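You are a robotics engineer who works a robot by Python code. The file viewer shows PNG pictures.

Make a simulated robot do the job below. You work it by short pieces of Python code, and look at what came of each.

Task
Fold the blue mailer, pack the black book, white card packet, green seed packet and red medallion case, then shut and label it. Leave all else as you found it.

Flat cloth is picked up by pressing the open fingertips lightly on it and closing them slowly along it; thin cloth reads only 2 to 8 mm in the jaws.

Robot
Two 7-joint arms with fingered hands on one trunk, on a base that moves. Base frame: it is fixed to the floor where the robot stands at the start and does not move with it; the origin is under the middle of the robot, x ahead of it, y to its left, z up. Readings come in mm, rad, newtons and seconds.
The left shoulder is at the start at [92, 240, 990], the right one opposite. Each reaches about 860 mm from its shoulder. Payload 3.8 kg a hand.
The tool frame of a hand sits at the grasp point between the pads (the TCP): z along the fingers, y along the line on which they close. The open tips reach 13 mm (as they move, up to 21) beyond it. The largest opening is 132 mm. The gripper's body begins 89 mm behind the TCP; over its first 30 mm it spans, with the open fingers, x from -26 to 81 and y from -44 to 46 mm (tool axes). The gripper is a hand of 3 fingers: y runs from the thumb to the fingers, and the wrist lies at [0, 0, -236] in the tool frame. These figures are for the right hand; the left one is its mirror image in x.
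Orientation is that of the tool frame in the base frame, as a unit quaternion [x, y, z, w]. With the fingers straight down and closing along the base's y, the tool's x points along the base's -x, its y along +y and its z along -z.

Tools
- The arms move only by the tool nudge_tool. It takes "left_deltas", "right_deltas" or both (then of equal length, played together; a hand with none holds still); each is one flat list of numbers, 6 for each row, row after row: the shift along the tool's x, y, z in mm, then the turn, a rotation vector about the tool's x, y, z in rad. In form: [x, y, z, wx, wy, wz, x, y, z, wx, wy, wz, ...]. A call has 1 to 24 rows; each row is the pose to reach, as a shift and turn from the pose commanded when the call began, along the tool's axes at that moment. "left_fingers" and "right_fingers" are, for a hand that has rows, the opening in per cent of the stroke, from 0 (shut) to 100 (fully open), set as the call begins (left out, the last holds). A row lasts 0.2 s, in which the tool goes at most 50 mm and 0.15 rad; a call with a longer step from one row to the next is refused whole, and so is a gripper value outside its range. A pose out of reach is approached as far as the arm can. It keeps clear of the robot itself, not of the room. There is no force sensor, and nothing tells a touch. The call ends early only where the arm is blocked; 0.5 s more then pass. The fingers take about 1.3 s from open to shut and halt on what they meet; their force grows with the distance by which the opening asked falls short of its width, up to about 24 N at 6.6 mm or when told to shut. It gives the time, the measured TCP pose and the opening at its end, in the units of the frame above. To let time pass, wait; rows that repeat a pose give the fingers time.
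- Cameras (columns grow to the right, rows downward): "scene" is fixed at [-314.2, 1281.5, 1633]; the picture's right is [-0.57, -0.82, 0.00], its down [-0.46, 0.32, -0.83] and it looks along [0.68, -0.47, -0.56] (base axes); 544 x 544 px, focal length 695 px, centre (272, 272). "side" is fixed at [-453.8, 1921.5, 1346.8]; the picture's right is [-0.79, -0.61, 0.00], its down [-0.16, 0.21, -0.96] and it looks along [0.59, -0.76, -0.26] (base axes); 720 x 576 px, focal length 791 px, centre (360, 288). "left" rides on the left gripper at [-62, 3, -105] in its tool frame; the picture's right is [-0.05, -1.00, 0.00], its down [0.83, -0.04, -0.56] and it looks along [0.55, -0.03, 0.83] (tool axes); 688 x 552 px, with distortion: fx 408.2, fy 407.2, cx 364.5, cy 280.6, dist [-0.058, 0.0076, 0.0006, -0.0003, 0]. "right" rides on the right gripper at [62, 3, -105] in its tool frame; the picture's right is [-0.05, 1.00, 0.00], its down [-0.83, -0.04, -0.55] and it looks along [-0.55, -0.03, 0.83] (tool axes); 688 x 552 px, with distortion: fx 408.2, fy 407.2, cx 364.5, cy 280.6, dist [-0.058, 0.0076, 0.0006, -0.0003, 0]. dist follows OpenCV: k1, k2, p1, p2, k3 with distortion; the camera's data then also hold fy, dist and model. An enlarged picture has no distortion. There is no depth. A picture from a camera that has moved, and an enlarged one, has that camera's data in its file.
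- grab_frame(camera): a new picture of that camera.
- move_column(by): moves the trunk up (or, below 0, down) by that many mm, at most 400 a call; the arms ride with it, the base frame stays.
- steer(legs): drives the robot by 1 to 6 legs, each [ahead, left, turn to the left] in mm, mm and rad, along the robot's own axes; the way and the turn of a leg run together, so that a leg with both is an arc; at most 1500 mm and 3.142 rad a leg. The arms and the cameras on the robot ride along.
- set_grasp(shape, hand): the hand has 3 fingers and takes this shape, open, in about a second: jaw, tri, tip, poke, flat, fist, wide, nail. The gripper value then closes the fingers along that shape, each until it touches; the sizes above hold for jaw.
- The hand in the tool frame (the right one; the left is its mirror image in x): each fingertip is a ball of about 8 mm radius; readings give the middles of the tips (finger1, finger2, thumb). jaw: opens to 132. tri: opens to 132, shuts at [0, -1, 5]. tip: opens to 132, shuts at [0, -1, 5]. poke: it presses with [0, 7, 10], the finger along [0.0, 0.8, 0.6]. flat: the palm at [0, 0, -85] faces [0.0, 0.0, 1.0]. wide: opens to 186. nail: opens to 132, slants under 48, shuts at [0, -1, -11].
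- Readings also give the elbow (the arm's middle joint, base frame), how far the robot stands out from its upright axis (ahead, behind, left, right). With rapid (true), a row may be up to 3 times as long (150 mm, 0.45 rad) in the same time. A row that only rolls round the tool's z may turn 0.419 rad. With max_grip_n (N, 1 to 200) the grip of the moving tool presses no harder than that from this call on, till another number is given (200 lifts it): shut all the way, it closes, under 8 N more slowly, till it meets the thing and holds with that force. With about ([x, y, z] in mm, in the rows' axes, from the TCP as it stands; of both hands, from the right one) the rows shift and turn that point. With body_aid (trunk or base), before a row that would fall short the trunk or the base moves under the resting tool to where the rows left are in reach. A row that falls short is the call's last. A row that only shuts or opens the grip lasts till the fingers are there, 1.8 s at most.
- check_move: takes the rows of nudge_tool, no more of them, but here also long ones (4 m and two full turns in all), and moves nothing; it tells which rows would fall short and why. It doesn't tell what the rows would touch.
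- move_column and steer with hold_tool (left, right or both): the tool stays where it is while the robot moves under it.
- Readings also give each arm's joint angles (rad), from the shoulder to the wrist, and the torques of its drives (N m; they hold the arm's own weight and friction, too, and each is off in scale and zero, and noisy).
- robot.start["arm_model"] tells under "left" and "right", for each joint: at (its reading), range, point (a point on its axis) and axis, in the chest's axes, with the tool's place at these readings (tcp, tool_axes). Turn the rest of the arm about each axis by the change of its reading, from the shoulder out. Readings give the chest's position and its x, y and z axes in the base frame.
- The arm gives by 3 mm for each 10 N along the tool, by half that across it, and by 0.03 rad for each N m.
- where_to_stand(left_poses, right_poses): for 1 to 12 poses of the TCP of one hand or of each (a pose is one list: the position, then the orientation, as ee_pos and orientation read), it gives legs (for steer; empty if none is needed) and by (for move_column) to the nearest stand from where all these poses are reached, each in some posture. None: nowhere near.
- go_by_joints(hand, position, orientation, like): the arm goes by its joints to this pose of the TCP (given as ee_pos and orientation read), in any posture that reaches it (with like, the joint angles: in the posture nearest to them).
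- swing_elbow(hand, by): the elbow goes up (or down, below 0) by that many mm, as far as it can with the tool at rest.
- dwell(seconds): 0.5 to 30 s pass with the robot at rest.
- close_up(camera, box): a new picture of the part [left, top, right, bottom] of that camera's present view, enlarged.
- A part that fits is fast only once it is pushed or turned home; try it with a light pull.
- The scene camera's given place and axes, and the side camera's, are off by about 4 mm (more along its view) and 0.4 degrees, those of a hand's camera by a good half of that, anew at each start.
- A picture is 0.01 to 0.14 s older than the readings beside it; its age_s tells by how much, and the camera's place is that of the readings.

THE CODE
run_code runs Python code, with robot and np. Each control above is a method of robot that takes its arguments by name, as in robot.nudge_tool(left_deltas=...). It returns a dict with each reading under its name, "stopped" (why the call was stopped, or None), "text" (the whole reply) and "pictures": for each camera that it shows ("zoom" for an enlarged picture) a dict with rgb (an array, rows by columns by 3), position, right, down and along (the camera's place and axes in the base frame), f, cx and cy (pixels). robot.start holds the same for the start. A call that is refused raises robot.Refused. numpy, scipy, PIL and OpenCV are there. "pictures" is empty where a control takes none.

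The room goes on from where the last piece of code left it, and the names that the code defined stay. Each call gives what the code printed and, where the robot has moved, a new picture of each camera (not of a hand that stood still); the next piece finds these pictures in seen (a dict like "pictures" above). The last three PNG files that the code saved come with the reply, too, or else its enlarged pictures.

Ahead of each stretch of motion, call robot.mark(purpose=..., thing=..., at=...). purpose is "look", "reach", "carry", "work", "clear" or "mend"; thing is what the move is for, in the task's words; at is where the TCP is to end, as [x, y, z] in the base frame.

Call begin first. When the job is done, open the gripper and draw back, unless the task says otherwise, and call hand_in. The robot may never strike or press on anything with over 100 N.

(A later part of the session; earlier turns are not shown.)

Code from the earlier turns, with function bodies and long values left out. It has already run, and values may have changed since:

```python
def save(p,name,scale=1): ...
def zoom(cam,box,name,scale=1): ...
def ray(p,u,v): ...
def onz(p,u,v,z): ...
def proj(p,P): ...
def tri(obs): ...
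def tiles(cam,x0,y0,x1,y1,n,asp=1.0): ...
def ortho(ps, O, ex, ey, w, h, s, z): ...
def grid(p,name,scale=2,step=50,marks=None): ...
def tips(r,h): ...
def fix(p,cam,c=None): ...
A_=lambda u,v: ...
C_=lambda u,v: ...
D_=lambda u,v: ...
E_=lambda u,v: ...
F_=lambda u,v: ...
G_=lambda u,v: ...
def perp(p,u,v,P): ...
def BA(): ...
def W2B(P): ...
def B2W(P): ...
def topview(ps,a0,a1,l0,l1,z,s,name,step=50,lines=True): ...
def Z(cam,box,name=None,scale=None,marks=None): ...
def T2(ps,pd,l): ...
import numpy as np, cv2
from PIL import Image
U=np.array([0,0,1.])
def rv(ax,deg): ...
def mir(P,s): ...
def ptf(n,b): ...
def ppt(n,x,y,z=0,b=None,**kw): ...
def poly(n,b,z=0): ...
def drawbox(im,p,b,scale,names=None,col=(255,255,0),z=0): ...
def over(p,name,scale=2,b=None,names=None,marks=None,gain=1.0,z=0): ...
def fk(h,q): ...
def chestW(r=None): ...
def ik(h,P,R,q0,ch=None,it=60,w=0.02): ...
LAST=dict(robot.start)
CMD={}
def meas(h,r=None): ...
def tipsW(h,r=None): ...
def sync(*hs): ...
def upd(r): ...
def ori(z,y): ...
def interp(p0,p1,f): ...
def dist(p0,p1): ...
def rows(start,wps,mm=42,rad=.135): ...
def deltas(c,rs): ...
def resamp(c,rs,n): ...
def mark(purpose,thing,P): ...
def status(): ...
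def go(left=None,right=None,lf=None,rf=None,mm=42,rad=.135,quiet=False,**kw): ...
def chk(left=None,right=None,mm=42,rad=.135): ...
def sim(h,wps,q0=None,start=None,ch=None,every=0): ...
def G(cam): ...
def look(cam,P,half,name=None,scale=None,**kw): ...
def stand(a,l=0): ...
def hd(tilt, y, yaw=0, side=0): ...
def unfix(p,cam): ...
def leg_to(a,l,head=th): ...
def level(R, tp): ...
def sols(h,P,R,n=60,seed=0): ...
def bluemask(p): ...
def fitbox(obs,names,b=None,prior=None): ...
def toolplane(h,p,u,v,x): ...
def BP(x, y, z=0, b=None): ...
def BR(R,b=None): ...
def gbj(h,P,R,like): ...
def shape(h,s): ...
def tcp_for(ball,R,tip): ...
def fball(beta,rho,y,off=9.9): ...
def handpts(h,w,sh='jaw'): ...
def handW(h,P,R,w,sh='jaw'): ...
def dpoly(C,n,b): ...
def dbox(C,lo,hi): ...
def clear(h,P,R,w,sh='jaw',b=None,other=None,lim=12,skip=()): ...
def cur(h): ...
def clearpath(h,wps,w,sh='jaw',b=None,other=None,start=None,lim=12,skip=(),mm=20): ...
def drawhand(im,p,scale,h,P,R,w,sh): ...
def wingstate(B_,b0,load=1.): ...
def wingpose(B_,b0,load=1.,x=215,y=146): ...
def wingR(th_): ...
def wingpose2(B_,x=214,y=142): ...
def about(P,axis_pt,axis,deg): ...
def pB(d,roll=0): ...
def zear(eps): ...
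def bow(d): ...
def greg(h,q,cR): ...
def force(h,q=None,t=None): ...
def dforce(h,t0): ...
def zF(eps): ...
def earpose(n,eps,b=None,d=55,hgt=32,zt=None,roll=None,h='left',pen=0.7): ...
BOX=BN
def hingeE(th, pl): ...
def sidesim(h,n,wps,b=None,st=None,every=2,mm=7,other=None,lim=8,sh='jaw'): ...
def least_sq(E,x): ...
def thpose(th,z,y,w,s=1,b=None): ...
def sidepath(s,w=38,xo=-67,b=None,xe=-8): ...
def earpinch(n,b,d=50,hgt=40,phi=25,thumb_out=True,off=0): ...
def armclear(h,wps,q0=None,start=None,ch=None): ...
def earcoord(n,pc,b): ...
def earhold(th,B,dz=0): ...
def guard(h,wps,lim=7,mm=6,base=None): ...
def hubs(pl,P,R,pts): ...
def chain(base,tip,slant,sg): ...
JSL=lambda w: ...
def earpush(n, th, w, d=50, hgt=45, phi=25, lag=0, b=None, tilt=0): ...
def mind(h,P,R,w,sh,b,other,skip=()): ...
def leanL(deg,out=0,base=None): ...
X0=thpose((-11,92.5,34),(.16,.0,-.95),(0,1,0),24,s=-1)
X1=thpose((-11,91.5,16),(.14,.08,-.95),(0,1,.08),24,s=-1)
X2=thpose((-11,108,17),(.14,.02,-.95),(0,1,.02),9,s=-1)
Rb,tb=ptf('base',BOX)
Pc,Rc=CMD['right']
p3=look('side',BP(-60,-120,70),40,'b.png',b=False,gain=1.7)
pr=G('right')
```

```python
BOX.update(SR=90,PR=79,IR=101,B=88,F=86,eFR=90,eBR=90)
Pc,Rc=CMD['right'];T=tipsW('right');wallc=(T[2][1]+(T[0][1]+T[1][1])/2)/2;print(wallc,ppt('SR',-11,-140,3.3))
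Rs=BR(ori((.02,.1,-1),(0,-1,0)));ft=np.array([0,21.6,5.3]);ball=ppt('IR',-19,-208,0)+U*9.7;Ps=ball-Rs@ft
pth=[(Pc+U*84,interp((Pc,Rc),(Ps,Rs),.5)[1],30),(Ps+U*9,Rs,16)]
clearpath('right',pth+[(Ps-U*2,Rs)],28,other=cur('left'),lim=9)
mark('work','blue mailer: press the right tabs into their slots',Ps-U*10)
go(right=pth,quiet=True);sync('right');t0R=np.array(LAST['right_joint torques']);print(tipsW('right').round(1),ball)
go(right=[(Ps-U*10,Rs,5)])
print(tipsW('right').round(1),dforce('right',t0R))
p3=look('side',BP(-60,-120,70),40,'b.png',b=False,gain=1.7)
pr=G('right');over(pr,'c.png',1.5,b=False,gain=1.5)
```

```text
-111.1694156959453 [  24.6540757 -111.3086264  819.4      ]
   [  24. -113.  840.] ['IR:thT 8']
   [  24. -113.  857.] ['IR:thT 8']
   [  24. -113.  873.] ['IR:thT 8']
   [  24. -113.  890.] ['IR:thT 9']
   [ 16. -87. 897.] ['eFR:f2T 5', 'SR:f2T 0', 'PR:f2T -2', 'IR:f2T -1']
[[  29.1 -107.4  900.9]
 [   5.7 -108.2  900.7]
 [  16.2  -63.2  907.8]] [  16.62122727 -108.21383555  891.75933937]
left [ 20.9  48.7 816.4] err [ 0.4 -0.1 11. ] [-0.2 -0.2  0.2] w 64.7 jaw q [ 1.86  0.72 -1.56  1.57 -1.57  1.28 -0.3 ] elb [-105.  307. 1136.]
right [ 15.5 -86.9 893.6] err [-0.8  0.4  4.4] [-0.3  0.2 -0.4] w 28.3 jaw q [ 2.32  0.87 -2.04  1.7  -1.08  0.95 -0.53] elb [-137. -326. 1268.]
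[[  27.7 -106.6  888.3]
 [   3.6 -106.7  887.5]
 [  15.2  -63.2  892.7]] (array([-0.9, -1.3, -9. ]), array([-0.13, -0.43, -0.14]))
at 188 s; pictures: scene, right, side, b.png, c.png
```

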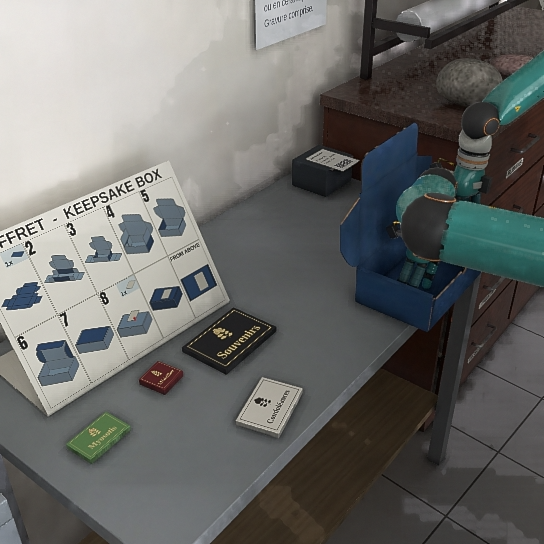

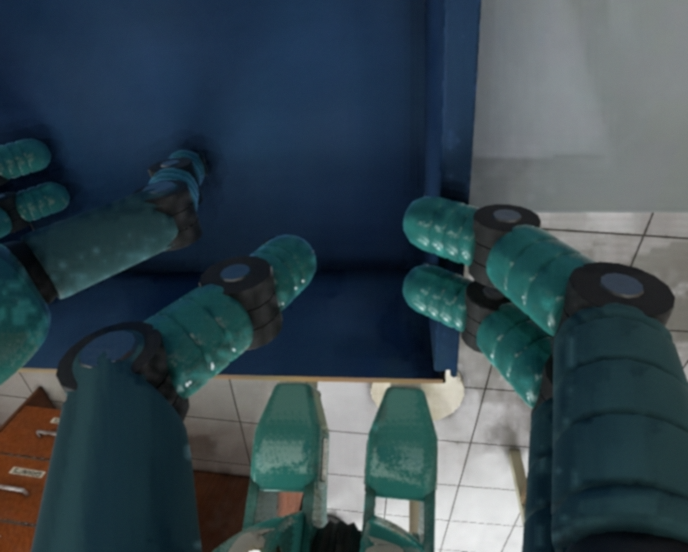

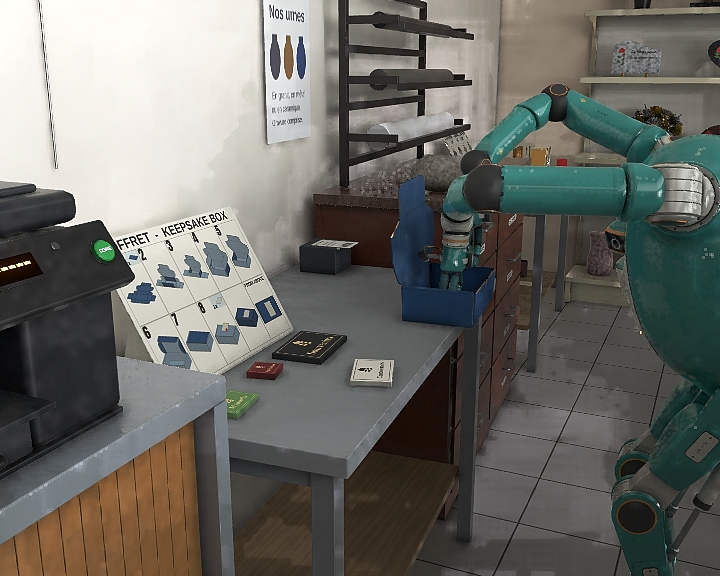

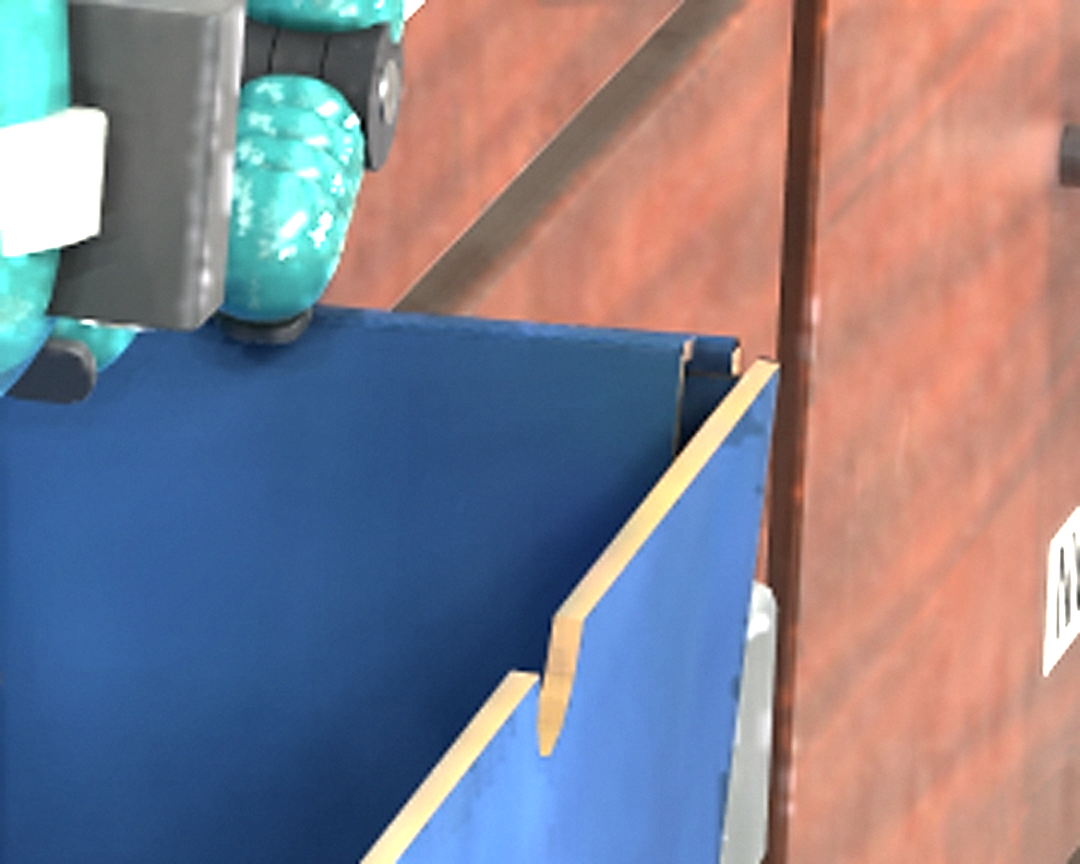

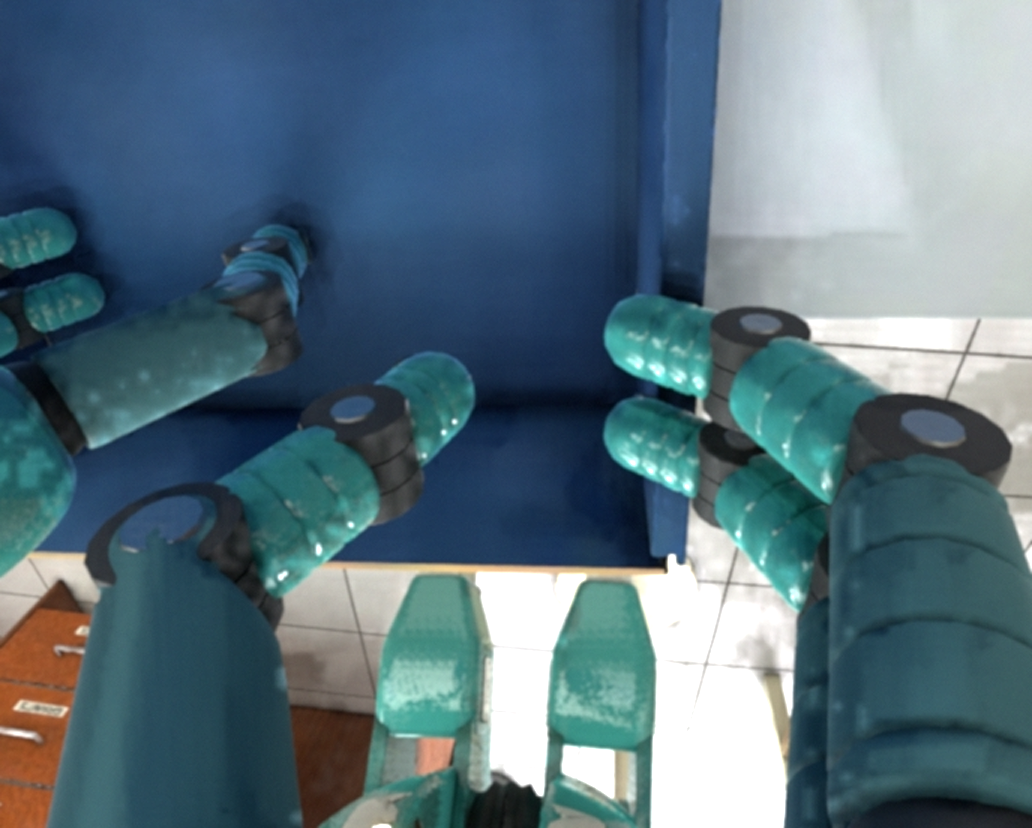

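```python
Pc,Rc=CMD['right']
go(right=[(Pc+np.array([0,-1,9]),Rc,10),(Pc+np.array([0,-4.5,9]),Rc,10),(Pc+np.array([0,-4.5,-2]),Rc,4)])
print(tipsW('right').round(1),dforce('right',t0R))
p3=look('side',BP(-60,-120,70),40,'b.png',b=False,gain=1.7)
pr=G('right');over(pr,'c.png',1.5,b=False,gain=1.5)
```

```text
left [ 20.8  48.9 816.4] err [ 0.3  0.  11. ] [-0.1 -0.3  0.2] w 64.7 jaw q [ 1.86  0.72 -1.56  1.57 -1.57  1.28 -0.3 ] elb [-105.  307. 1136.]
right [ 16.4 -92.8 894.9] err [ 0.1 -1.   7.7] [-0.4  0.2 -0.5] w 29.0 jaw q [ 2.32  0.88 -2.04  1.71 -1.09  0.96 -0.54] elb [-137. -332. 1268.]
[[  28.6 -113.6  889.3]
 [   4.5 -112.7  888.8]
 [  16.2  -69.1  894. ]] (array([ -1. ,  -0.6, -19.1]), array([ 0.25, -0.73, -0.1 ]))
at 190 s; pictures: scene, right, side, b.png, c.png
```

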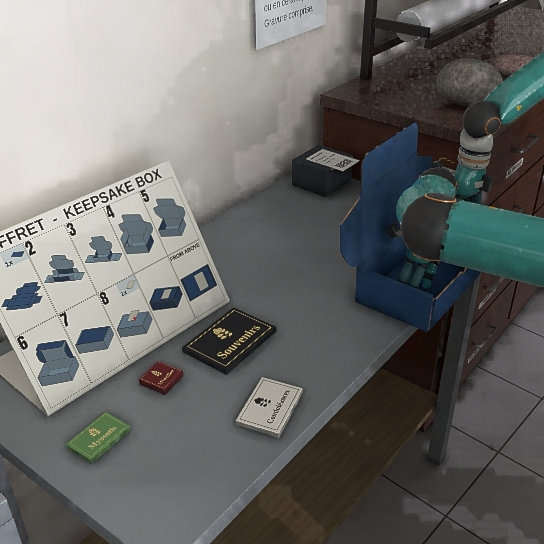

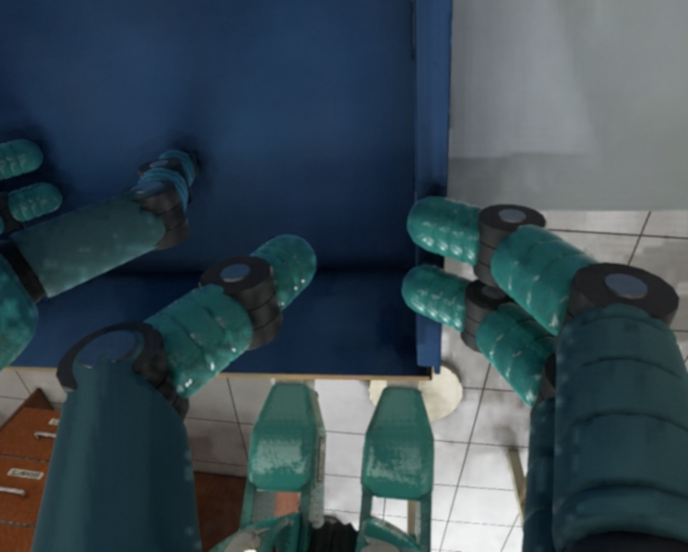

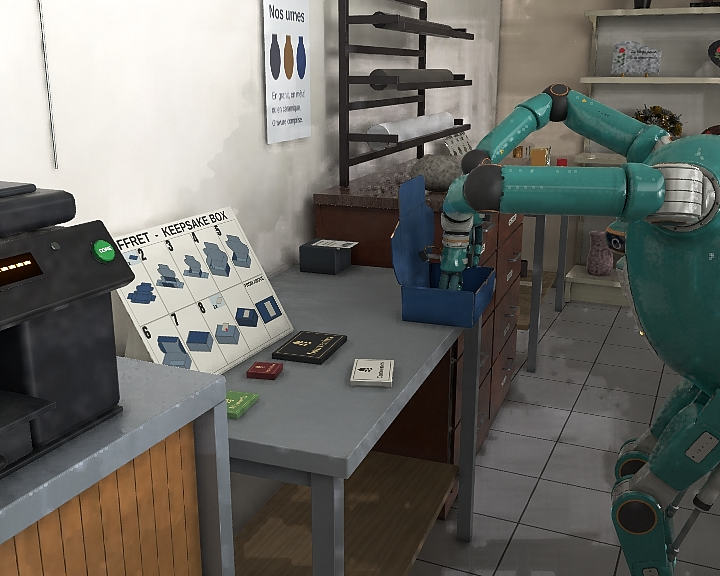

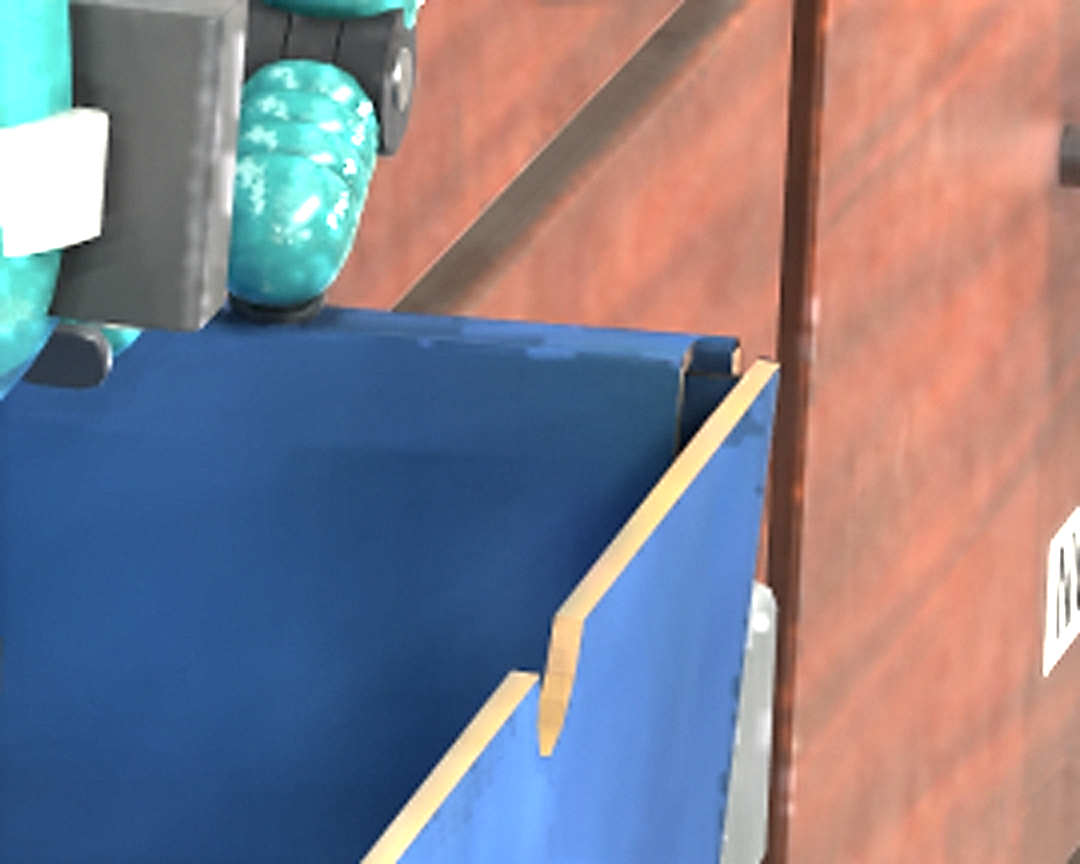

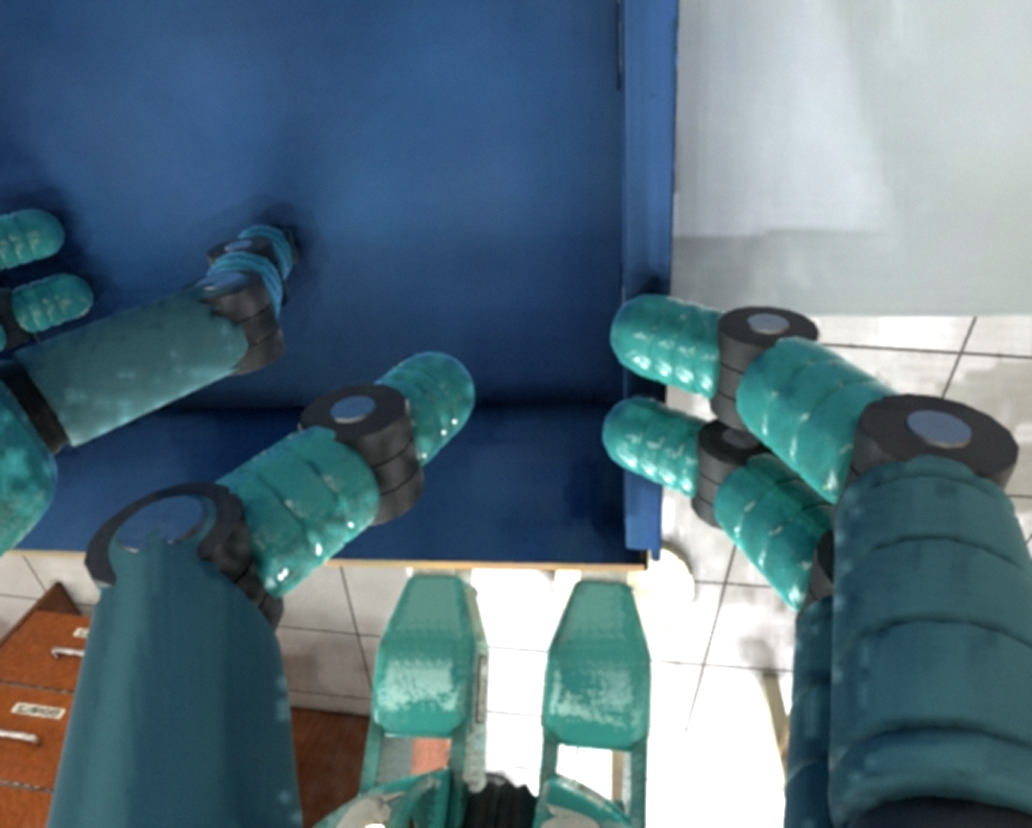

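```python
BOX.update(PR=88.5,IR=91.5)
p=Z('scene',[15,300,125,410]);Image.fromarray(cv2.resize(p['rgb'],None,fx=2,fy=2,interpolation=cv2.INTER_CUBIC)).save('a.png')
p=Z('scene',[105,240,225,360]);Image.fromarray(cv2.resize(p['rgb'],None,fx=2,fy=2,interpolation=cv2.INTER_CUBIC)).save('b.png')
ps=look('scene',BP(80,0,170),200,'c.png',gain=1.2)
```

```text
at 190 s; pictures: a.png, b.png, c.png
```

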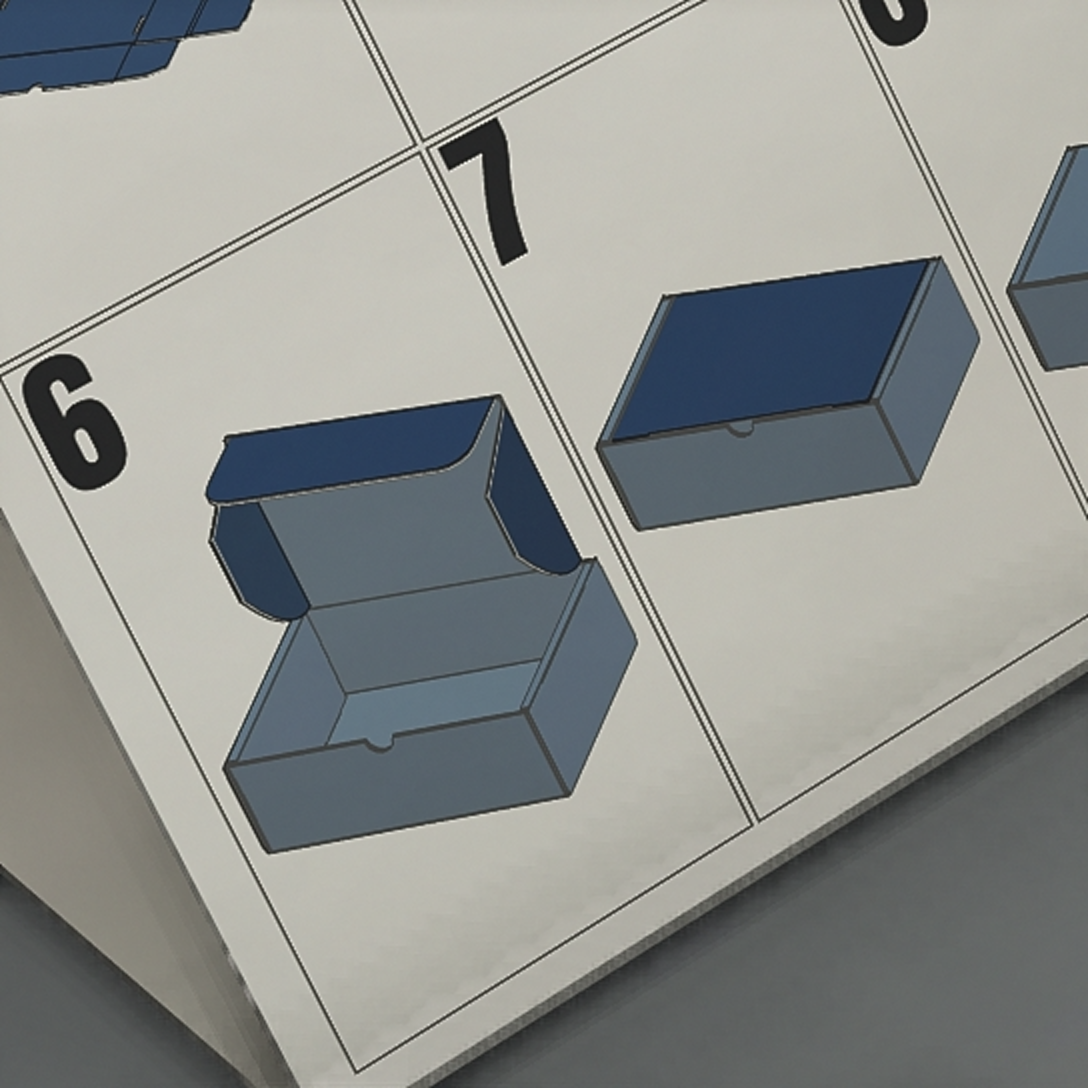

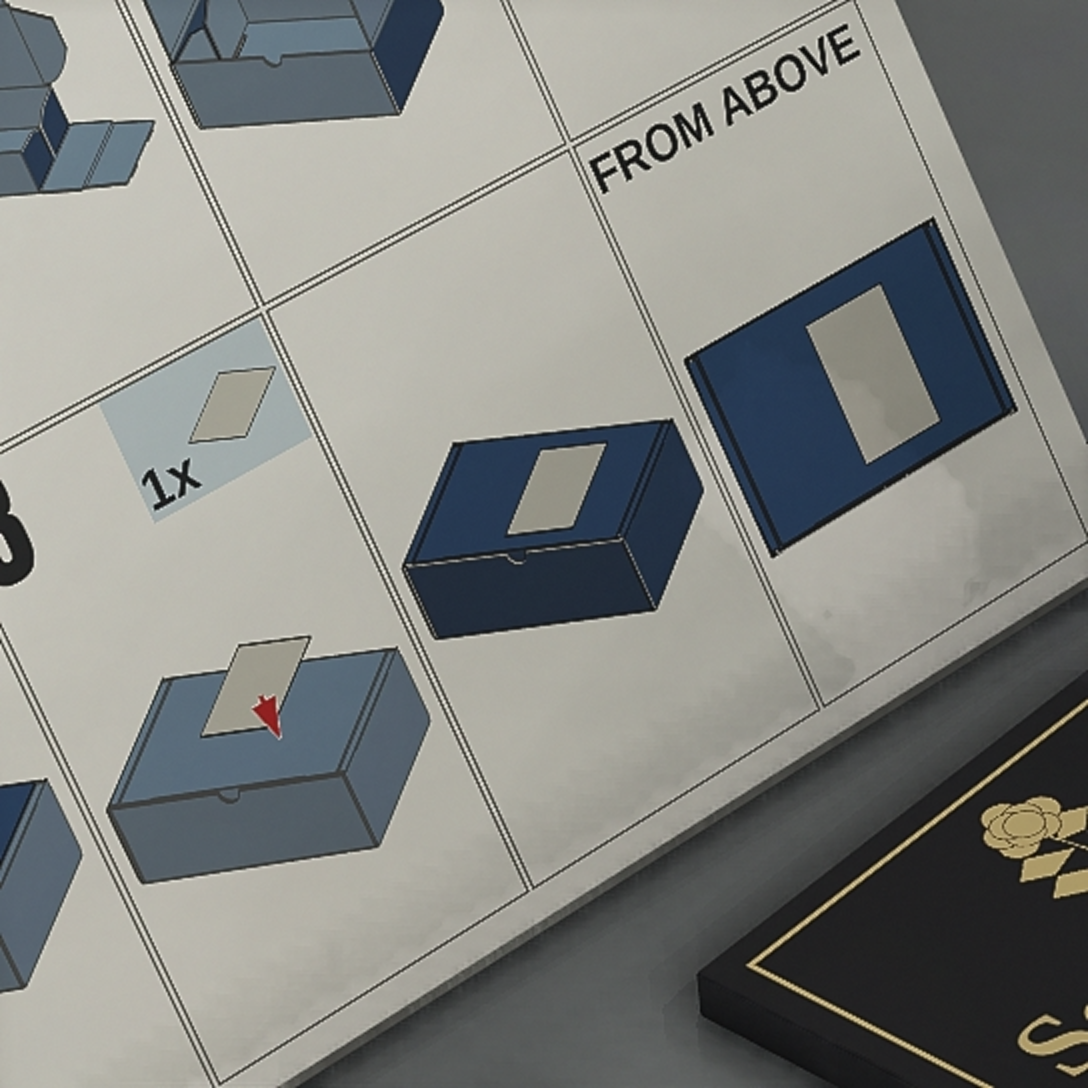

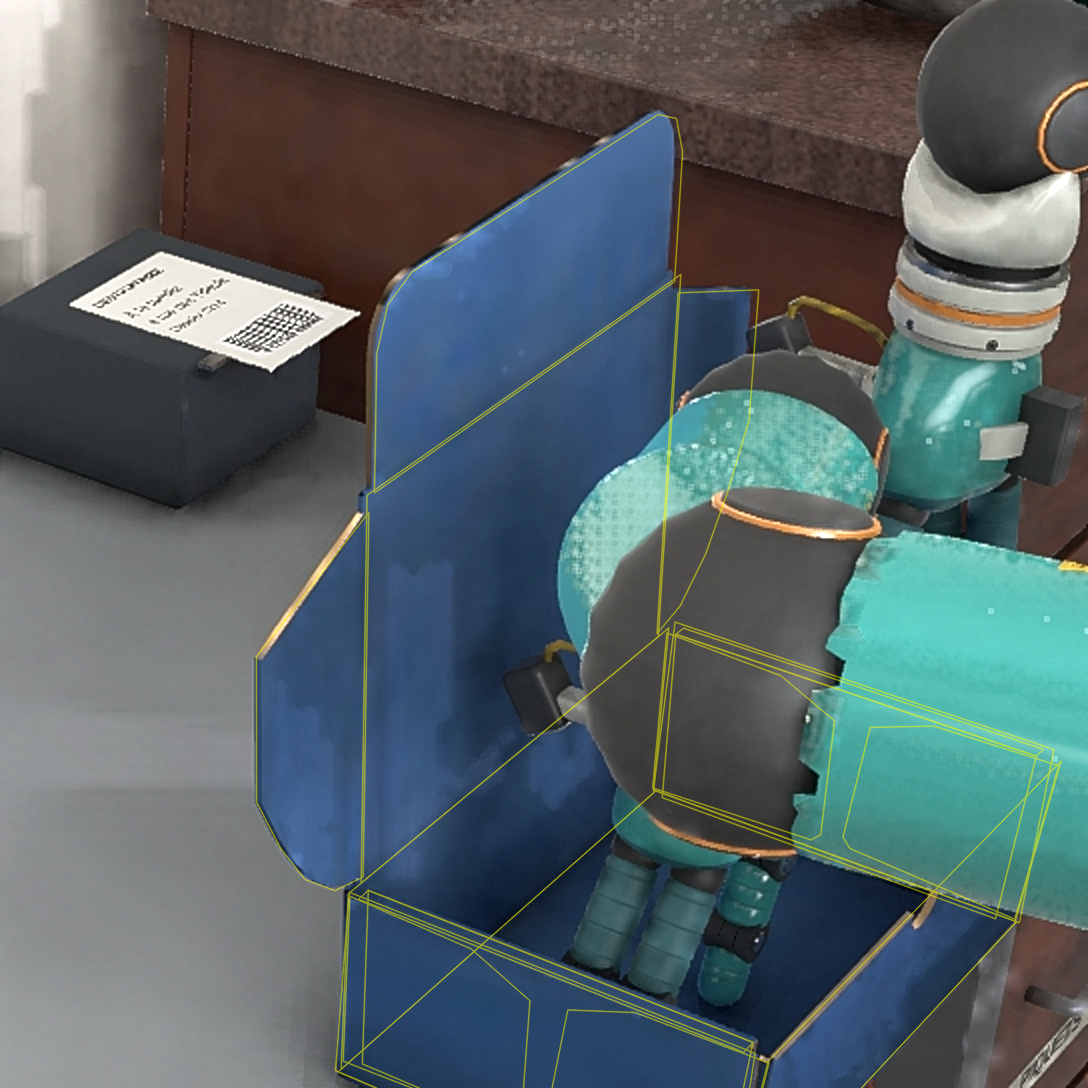

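```python
H=cv2.getPerspectiveTransform(np.float32([[686,358],[934,218],[1017,409],[774,557]]),np.float32([[80.6,124.4],[80.6,-124.4],[-80.6,-124.4],[-80.6,124.4]]))
LB=cv2.perspectiveTransform(np.float32([[[806,327],[880,284],[941,421],[867,465]]]),H)[0];print(LB.round(1),LB.mean(0))
obs=[(ps,2,257,658,'wL',(280.7,181,0)),(ps,2,750,289,'wR',(280.7,-181,0)),(ps,2,673,270,'lid',(311.7,-112.3,0)),(ps,2,362,491,'lid',(311.7,112.3,0)),(ps,2,338,1073,'SL',(80.4,123,-1.4)),(ps,2,346,886,'B',(156.7,121,-1.4)),(ps,2,657,111,'tuck',(383.3,-86,0)),(ps,2,768,1060,'F',(-156.6,121,0)),
(p3,1.5,740,338,'SR',(-80.4,-202.8,-1.4)),(p3,1.5,771,362,'F',(-156.6,-121,0))]
b=fitbox(obs,['a','l','yaw','B','lid','F']);BOX.update(b)
def wingpose(n,th,lid=None,d=52,s=85,phi=25,lag=0,fout=True,b=None,off=0):
    b=dict(b or BOX);sy=1 if n[1]=='L' else -1;b[n]=th
    if lid is not None: b['lid']=lid
    P=ppt(n,156.7+s,sy*(111+d),off,b=b);bb=dict(b);bb[n]=th-lag;Rp=ptf(n,bb)[0]
    z=Rp@np.array([-np.cos(np.radians(phi)),-sy*np.sin(np.radians(phi)),0]);R=ori(z,Rp[:,2]*(-1 if fout else 1))
    return P-R[:,2]*4,R,b
l0=BOX['lid']
WP=[wingpose('wR',th,l0+e,phi=22,lag=lag) for th,e,lag in ((0,0,-5),(12,4,-3),(30,6,0),(50,3,2),(70,0,4),(90,-2,6),(110,-5,9),(124,-7,12),(134,-8,14))]
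for P,R,b in WP: print(b['wR'],P.round(0),clear('right',P,R,2,b=b,other=cur('left'),lim=30,skip=('wR',)))
```

```text
[[ 56.4  19.7]
 [ 56.9 -55.5]
 [-57.9 -56.5]
 [-57.5  19.4]] [ -0.514575 -18.252193]
{'a': 34.6, 'l': 6.9, 'yaw': 1.0, 'B': 86.4, 'lid': 0.2, 'F': 86.8} res [1.1 1.  1.1 1.4 0.7 1.9 1.6 1.1 1.3 0.3]
0 [ 127. -156.  968.] ['tuck:cam 23']
12 [ 110. -155.  968.] ['tuck:cam 23']
30 [  91. -149.  967.] ['tuck:cam 22']
50 [  81. -138.  969.] ['tuck:cam 21']
70 [  76. -122.  971.] ['tuck:cam 19']
90 [  76. -104.  973.] ['tuck:cam 17']
110 [ 84. -85. 975.] ['lid:f1T 30', 'tuck:cam 13']
124 [ 92. -73. 975.] ['lid:f1T 26', 'tuck:cam 9']
134 [100. -66. 974.] ['lid:thm 21', 'tuck:cam 5', 'other wrist:dbox 36']
at 190 s; pictures: none, as the robot has not moved
```

```python
def armdist(q,h,P,R,oth):
    p,r,pts,axs=fk(h,q);cp,cR=chestW();el=pts[3]@cR.T+cp;s1=np.linspace(el,P-R[:,2]*236,15)
    Po,Ro=meas(oth);s2=np.linspace(B2W(LAST[oth+'_elbow']),Po-Ro[:,2]*236,15);return np.linalg.norm(s1[:,None]-s2,axis=-1).min().round(0)
WP=[wingpose('wR',th,l0+e,phi=phi,lag=lag) for th,e,lag,phi in ((0,0,-5,26),(12,4,-3,26),(30,6,0,26),(50,3,2,26),(70,0,4,26),(90,-2,6,26),(110,-5,9,26),(124,-7,12,26),(134,-8,14,26))]
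for P,R,b in WP: print(b['wR'],P.round(0),clear('right',P,R,2,b=b,other=cur('left'),lim=25,skip=('wR',)))
g=WP[0][:2];pre=(g[0]+np.array([0,-32,8]),g[1]);Pc,Rc=CMD['right']
tr=[(Pc+np.array([0,-8,30]),Rc),(np.array([40,-165,950.]),interp((Pc,Rc),g,.5)[1]),(pre[0]+np.array([-35,-8,0]),interp((Pc,Rc),g,.9)[1]),pre,g]
clearpath('right',tr,28,other=cur('left'),lim=15)
q=sim('right',tr,every=3);armclear('right',tr+WP)
for i in range(1,len(WP)):
    q,e,a,pts=ik('right',*WP[i][:2],q);print(WP[i][2]['wR'],q.round(2),round(e,1),armdist(q,'right',*WP[i][:2],'left'))
```

```text
0 [ 127. -156.  968.] []
12 [ 109. -155.  968.] []
30 [  91. -150.  967.] []
50 [  81. -138.  969.] []
70 [  76. -122.  971.] []
90 [  76. -104.  973.] []
110 [ 83. -85. 975.] ['tuck:cam 22']
124 [ 92. -73. 975.] ['tuck:cam 18']
134 [ 99. -66. 974.] ['lid:thm 22', 'tuck:cam 13', 'other wrist:dbox 29']
   [ 16. -96. 902.] ['eFR:f2T 10', 'SR:f2T 4', 'PR:f2T 4', 'IR:f2T 7']
   [  84. -192.  972.] ['wR:f1T 13']
   [  92. -196.  976.] ['wR:f1T 10']
   [ 109. -192.  976.] ['wR:f1T 3']
   [ 127. -188.  976.] ['wR:f1T 13']
   [ 127. -172.  972.] ['wR:f1T 13']
   [ 127. -156.  968.] ['wR:f2T 12']
   [  16. -100.  917.] [ 2.32  0.94 -1.99  1.72 -1.09  1.02 -0.56] 0.0 [-148. -345. 1273.]
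   [  28. -132.  934.] [ 2.21  1.11 -1.84  1.76 -1.17  1.05 -0.98] 0.0 [-166. -399. 1252.]
   [  40. -165.  950.] [ 2.1   1.24 -1.7   1.73 -1.13  1.1  -1.49] 0.0 [-186. -436. 1232.]
   [  71. -184.  966.] [ 2.    1.23 -1.57  1.54 -1.03  1.19 -2.03] 0.0 [-182. -440. 1212.]
   [ 109. -192.  976.] [ 1.93  1.13 -1.45  1.24 -0.97  1.34 -2.5 ] 0.0 [-159. -419. 1191.]
right rows 15 worst 0.0 margins [0.65 1.32 0.57 0.75 1.7  0.61 0.38] end q [ 1.91  1.   -1.41  1.12 -0.99  1.36 -2.56] elbow [-138. -387. 1178.]
arm-cabinet (np.float64(131.0), array([ 127., -156.,  968.]), array([-138., -387., 1177.])) worst 0.0 margins [0.65 1.05 0.57 0.69 1.26 0.49 0.38] q [ 2.2   0.65 -1.64  1.31 -1.47  1.52  0.01]
12 [ 1.91  1.15 -1.44  1.43 -1.1   1.15 -2.27] 0.0 335.0
30 [ 1.96  1.25 -1.51  1.7  -1.28  0.98 -1.81] 0.0 313.0
50 [ 2.05  1.23 -1.58  1.8  -1.43  0.97 -1.3 ] 0.0 286.0
70 [ 2.12  1.15 -1.62  1.83 -1.53  1.06 -0.83] 0.0 252.0
90 [ 2.18  1.02 -1.65  1.78 -1.57  1.19 -0.43] 0.0 216.0
110 [ 2.22  0.86 -1.66  1.62 -1.52  1.33 -0.18] 0.0 186.0
124 [ 2.23  0.74 -1.68  1.45 -1.46  1.42 -0.07] 0.0 171.0
134 [ 2.23  0.65 -1.69  1.31 -1.43  1.49  0.  ] 0.0 165.0
at 190 s; pictures: none, as the robot has not moved
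```

```python
pre=(g[0]+np.array([0,-40,8]),g[1])
tr=[(Pc+np.array([0,-8,30]),Rc),(np.array([40,-168,950.]),interp((Pc,Rc),g,.5)[1]),(pre[0]+np.array([-35,-8,0]),interp((Pc,Rc),g,.9)[1]),pre,(*g,22)]
clearpath('right',tr[1:],28,start=tr[0],lim=11)
mark('reach','blue mailer: right lid wing',g[0])
go(right=tr)
pr=G('right');over(pr,'c.png',1.5,gain=1.3)
ps=look('scene',BP(80,-60,170),200,'a.png',gain=1.2)
```

```text
[ 109. -200.  976.] ['wR:f1T 10']
left [ 20.8  48.8 816.4] err [ 0.3 -0.1 11. ] [-0.3 -0.1  0.1] w 64.7 jaw q [ 1.88  0.73 -1.56  1.58 -1.57  1.29 -0.3 ] elb [-102.  307. 1132.]
right [ 126.2 -157.   967.5] err [-0.6 -0.7 -0.7] [-0.1  0.6 -0.5] w 28.1 jaw q [ 2.04  1.02 -1.64  1.14 -0.83  1.28 -2.61] elb [-137. -383. 1200.]
at 194 s; pictures: scene, right, side, c.png, a.png
```

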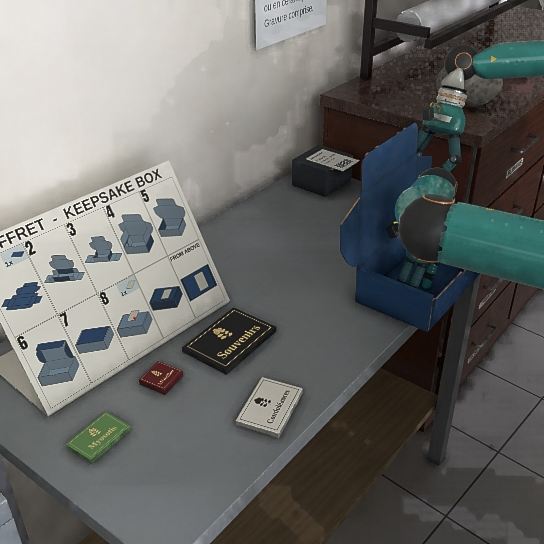

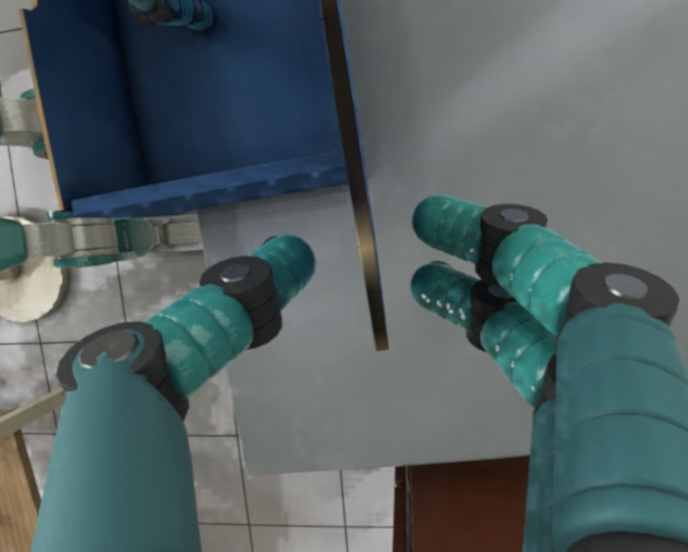

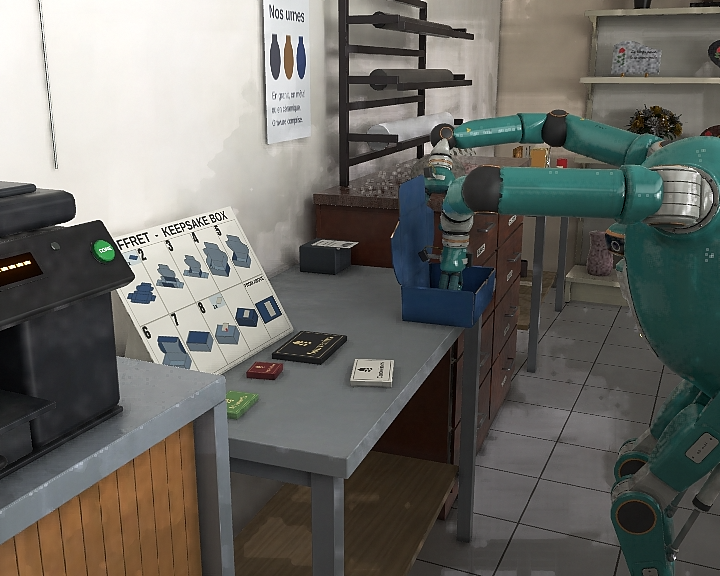

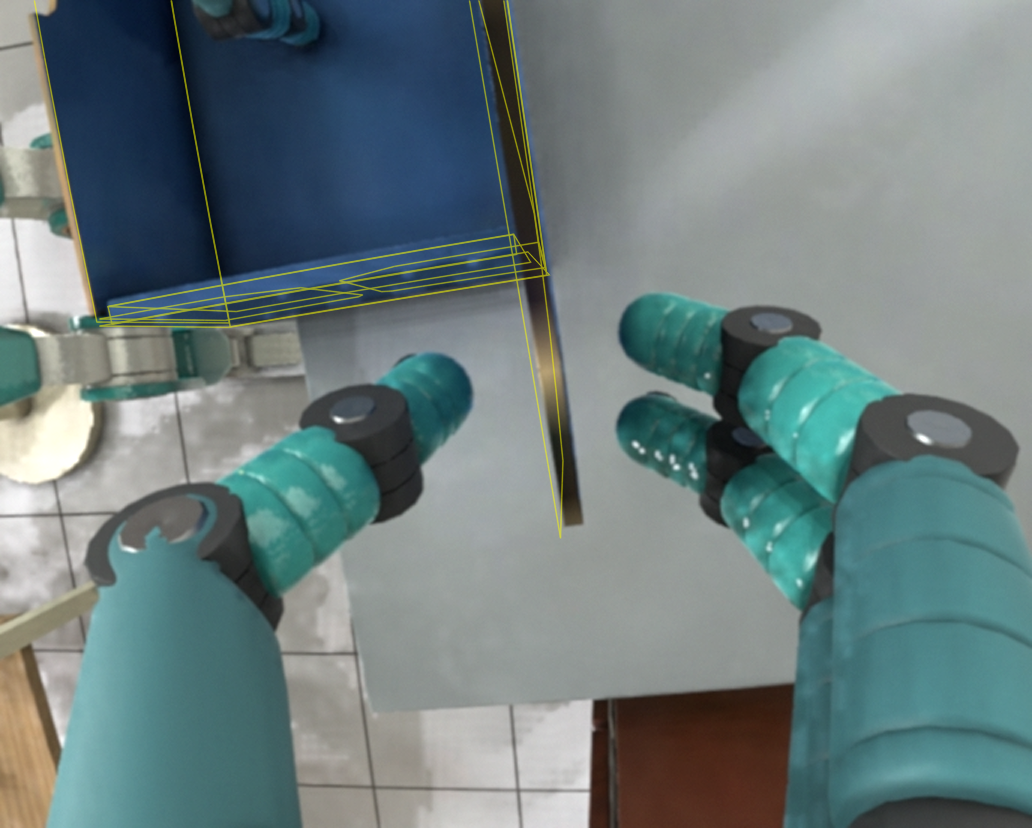

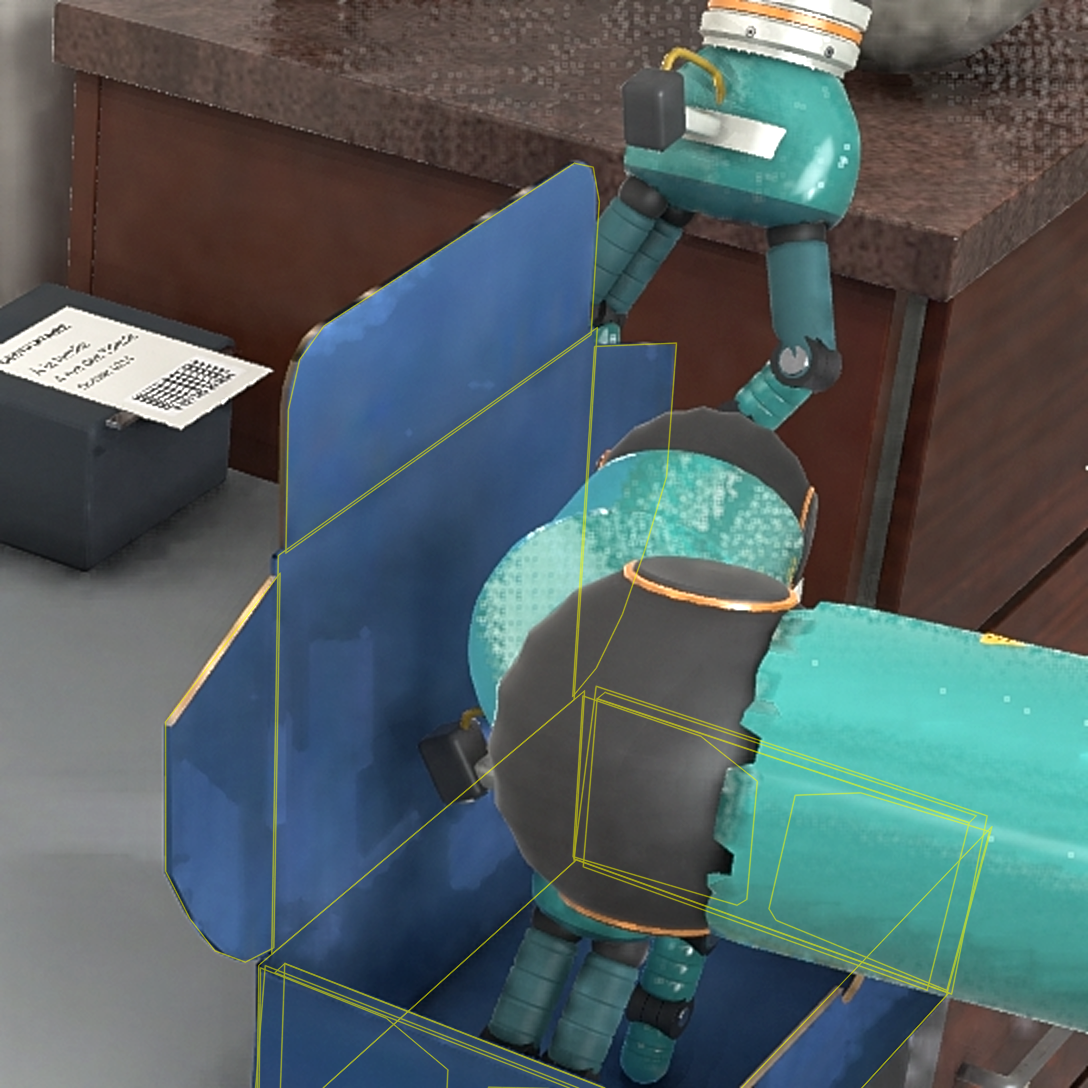

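```python
BOX.update(l=8)
WP=[wingpose('wR',th,l0+e,d=53,phi=26,lag=lag) for th,e,lag in ((0,0,-5),(12,4,-3),(30,6,0),(50,3,2),(70,0,4),(90,-2,6),(110,-5,9),(124,-7,12),(134,-8,14))]
mark('work','blue mailer: fold the right lid wing',WP[-1][0])
go(right=[CMD['right']],rf=0,max_grip_n=14,quiet=True);t0R=np.array(LAST['right_joint torques']);print(LAST['right_fingertips'])
go(right=[(P,R,12) for P,R,b in WP[1:6]])
print(LAST['right_fingertips'],force('right'))
b=WP[5][2]
pr=G('right');over(pr,'c.png',1.5,b=b,gain=1.3)
ps=look('side',BP(60,-40,150),200,'a.png',b=b,gain=1.3)
```

```text
[[12.3, 8.2, 5.4], [-11.7, 9.6, 6.6], [0.3, -7.0, 3.8]]
left [ 21.4  47.7 815.9] err [ 0.9 -1.1 10.5] [-0.3  0.   0.1] w 64.7 jaw q [ 1.88  0.73 -1.56  1.59 -1.56  1.3  -0.3 ] elb [-102.  307. 1132.]
right [  71.9 -103.7  972.2] err [-2.7 -1.2 -0.9] [-0.   0.2 -0.8] w 0.0 jaw q [ 2.51  0.95 -2.07  1.79 -1.36  0.92 -0.45] elb [-167. -339. 1308.]
[[11.5, 9.9, 5.5], [-11.8, 9.9, 5.0], [0.1, -5.0, 4.0]] (array([1.3, 4.4, 0.8]), array([-0.19,  0.23,  0.16]))
at 198 s; pictures: scene, right, side, c.png, a.png
```

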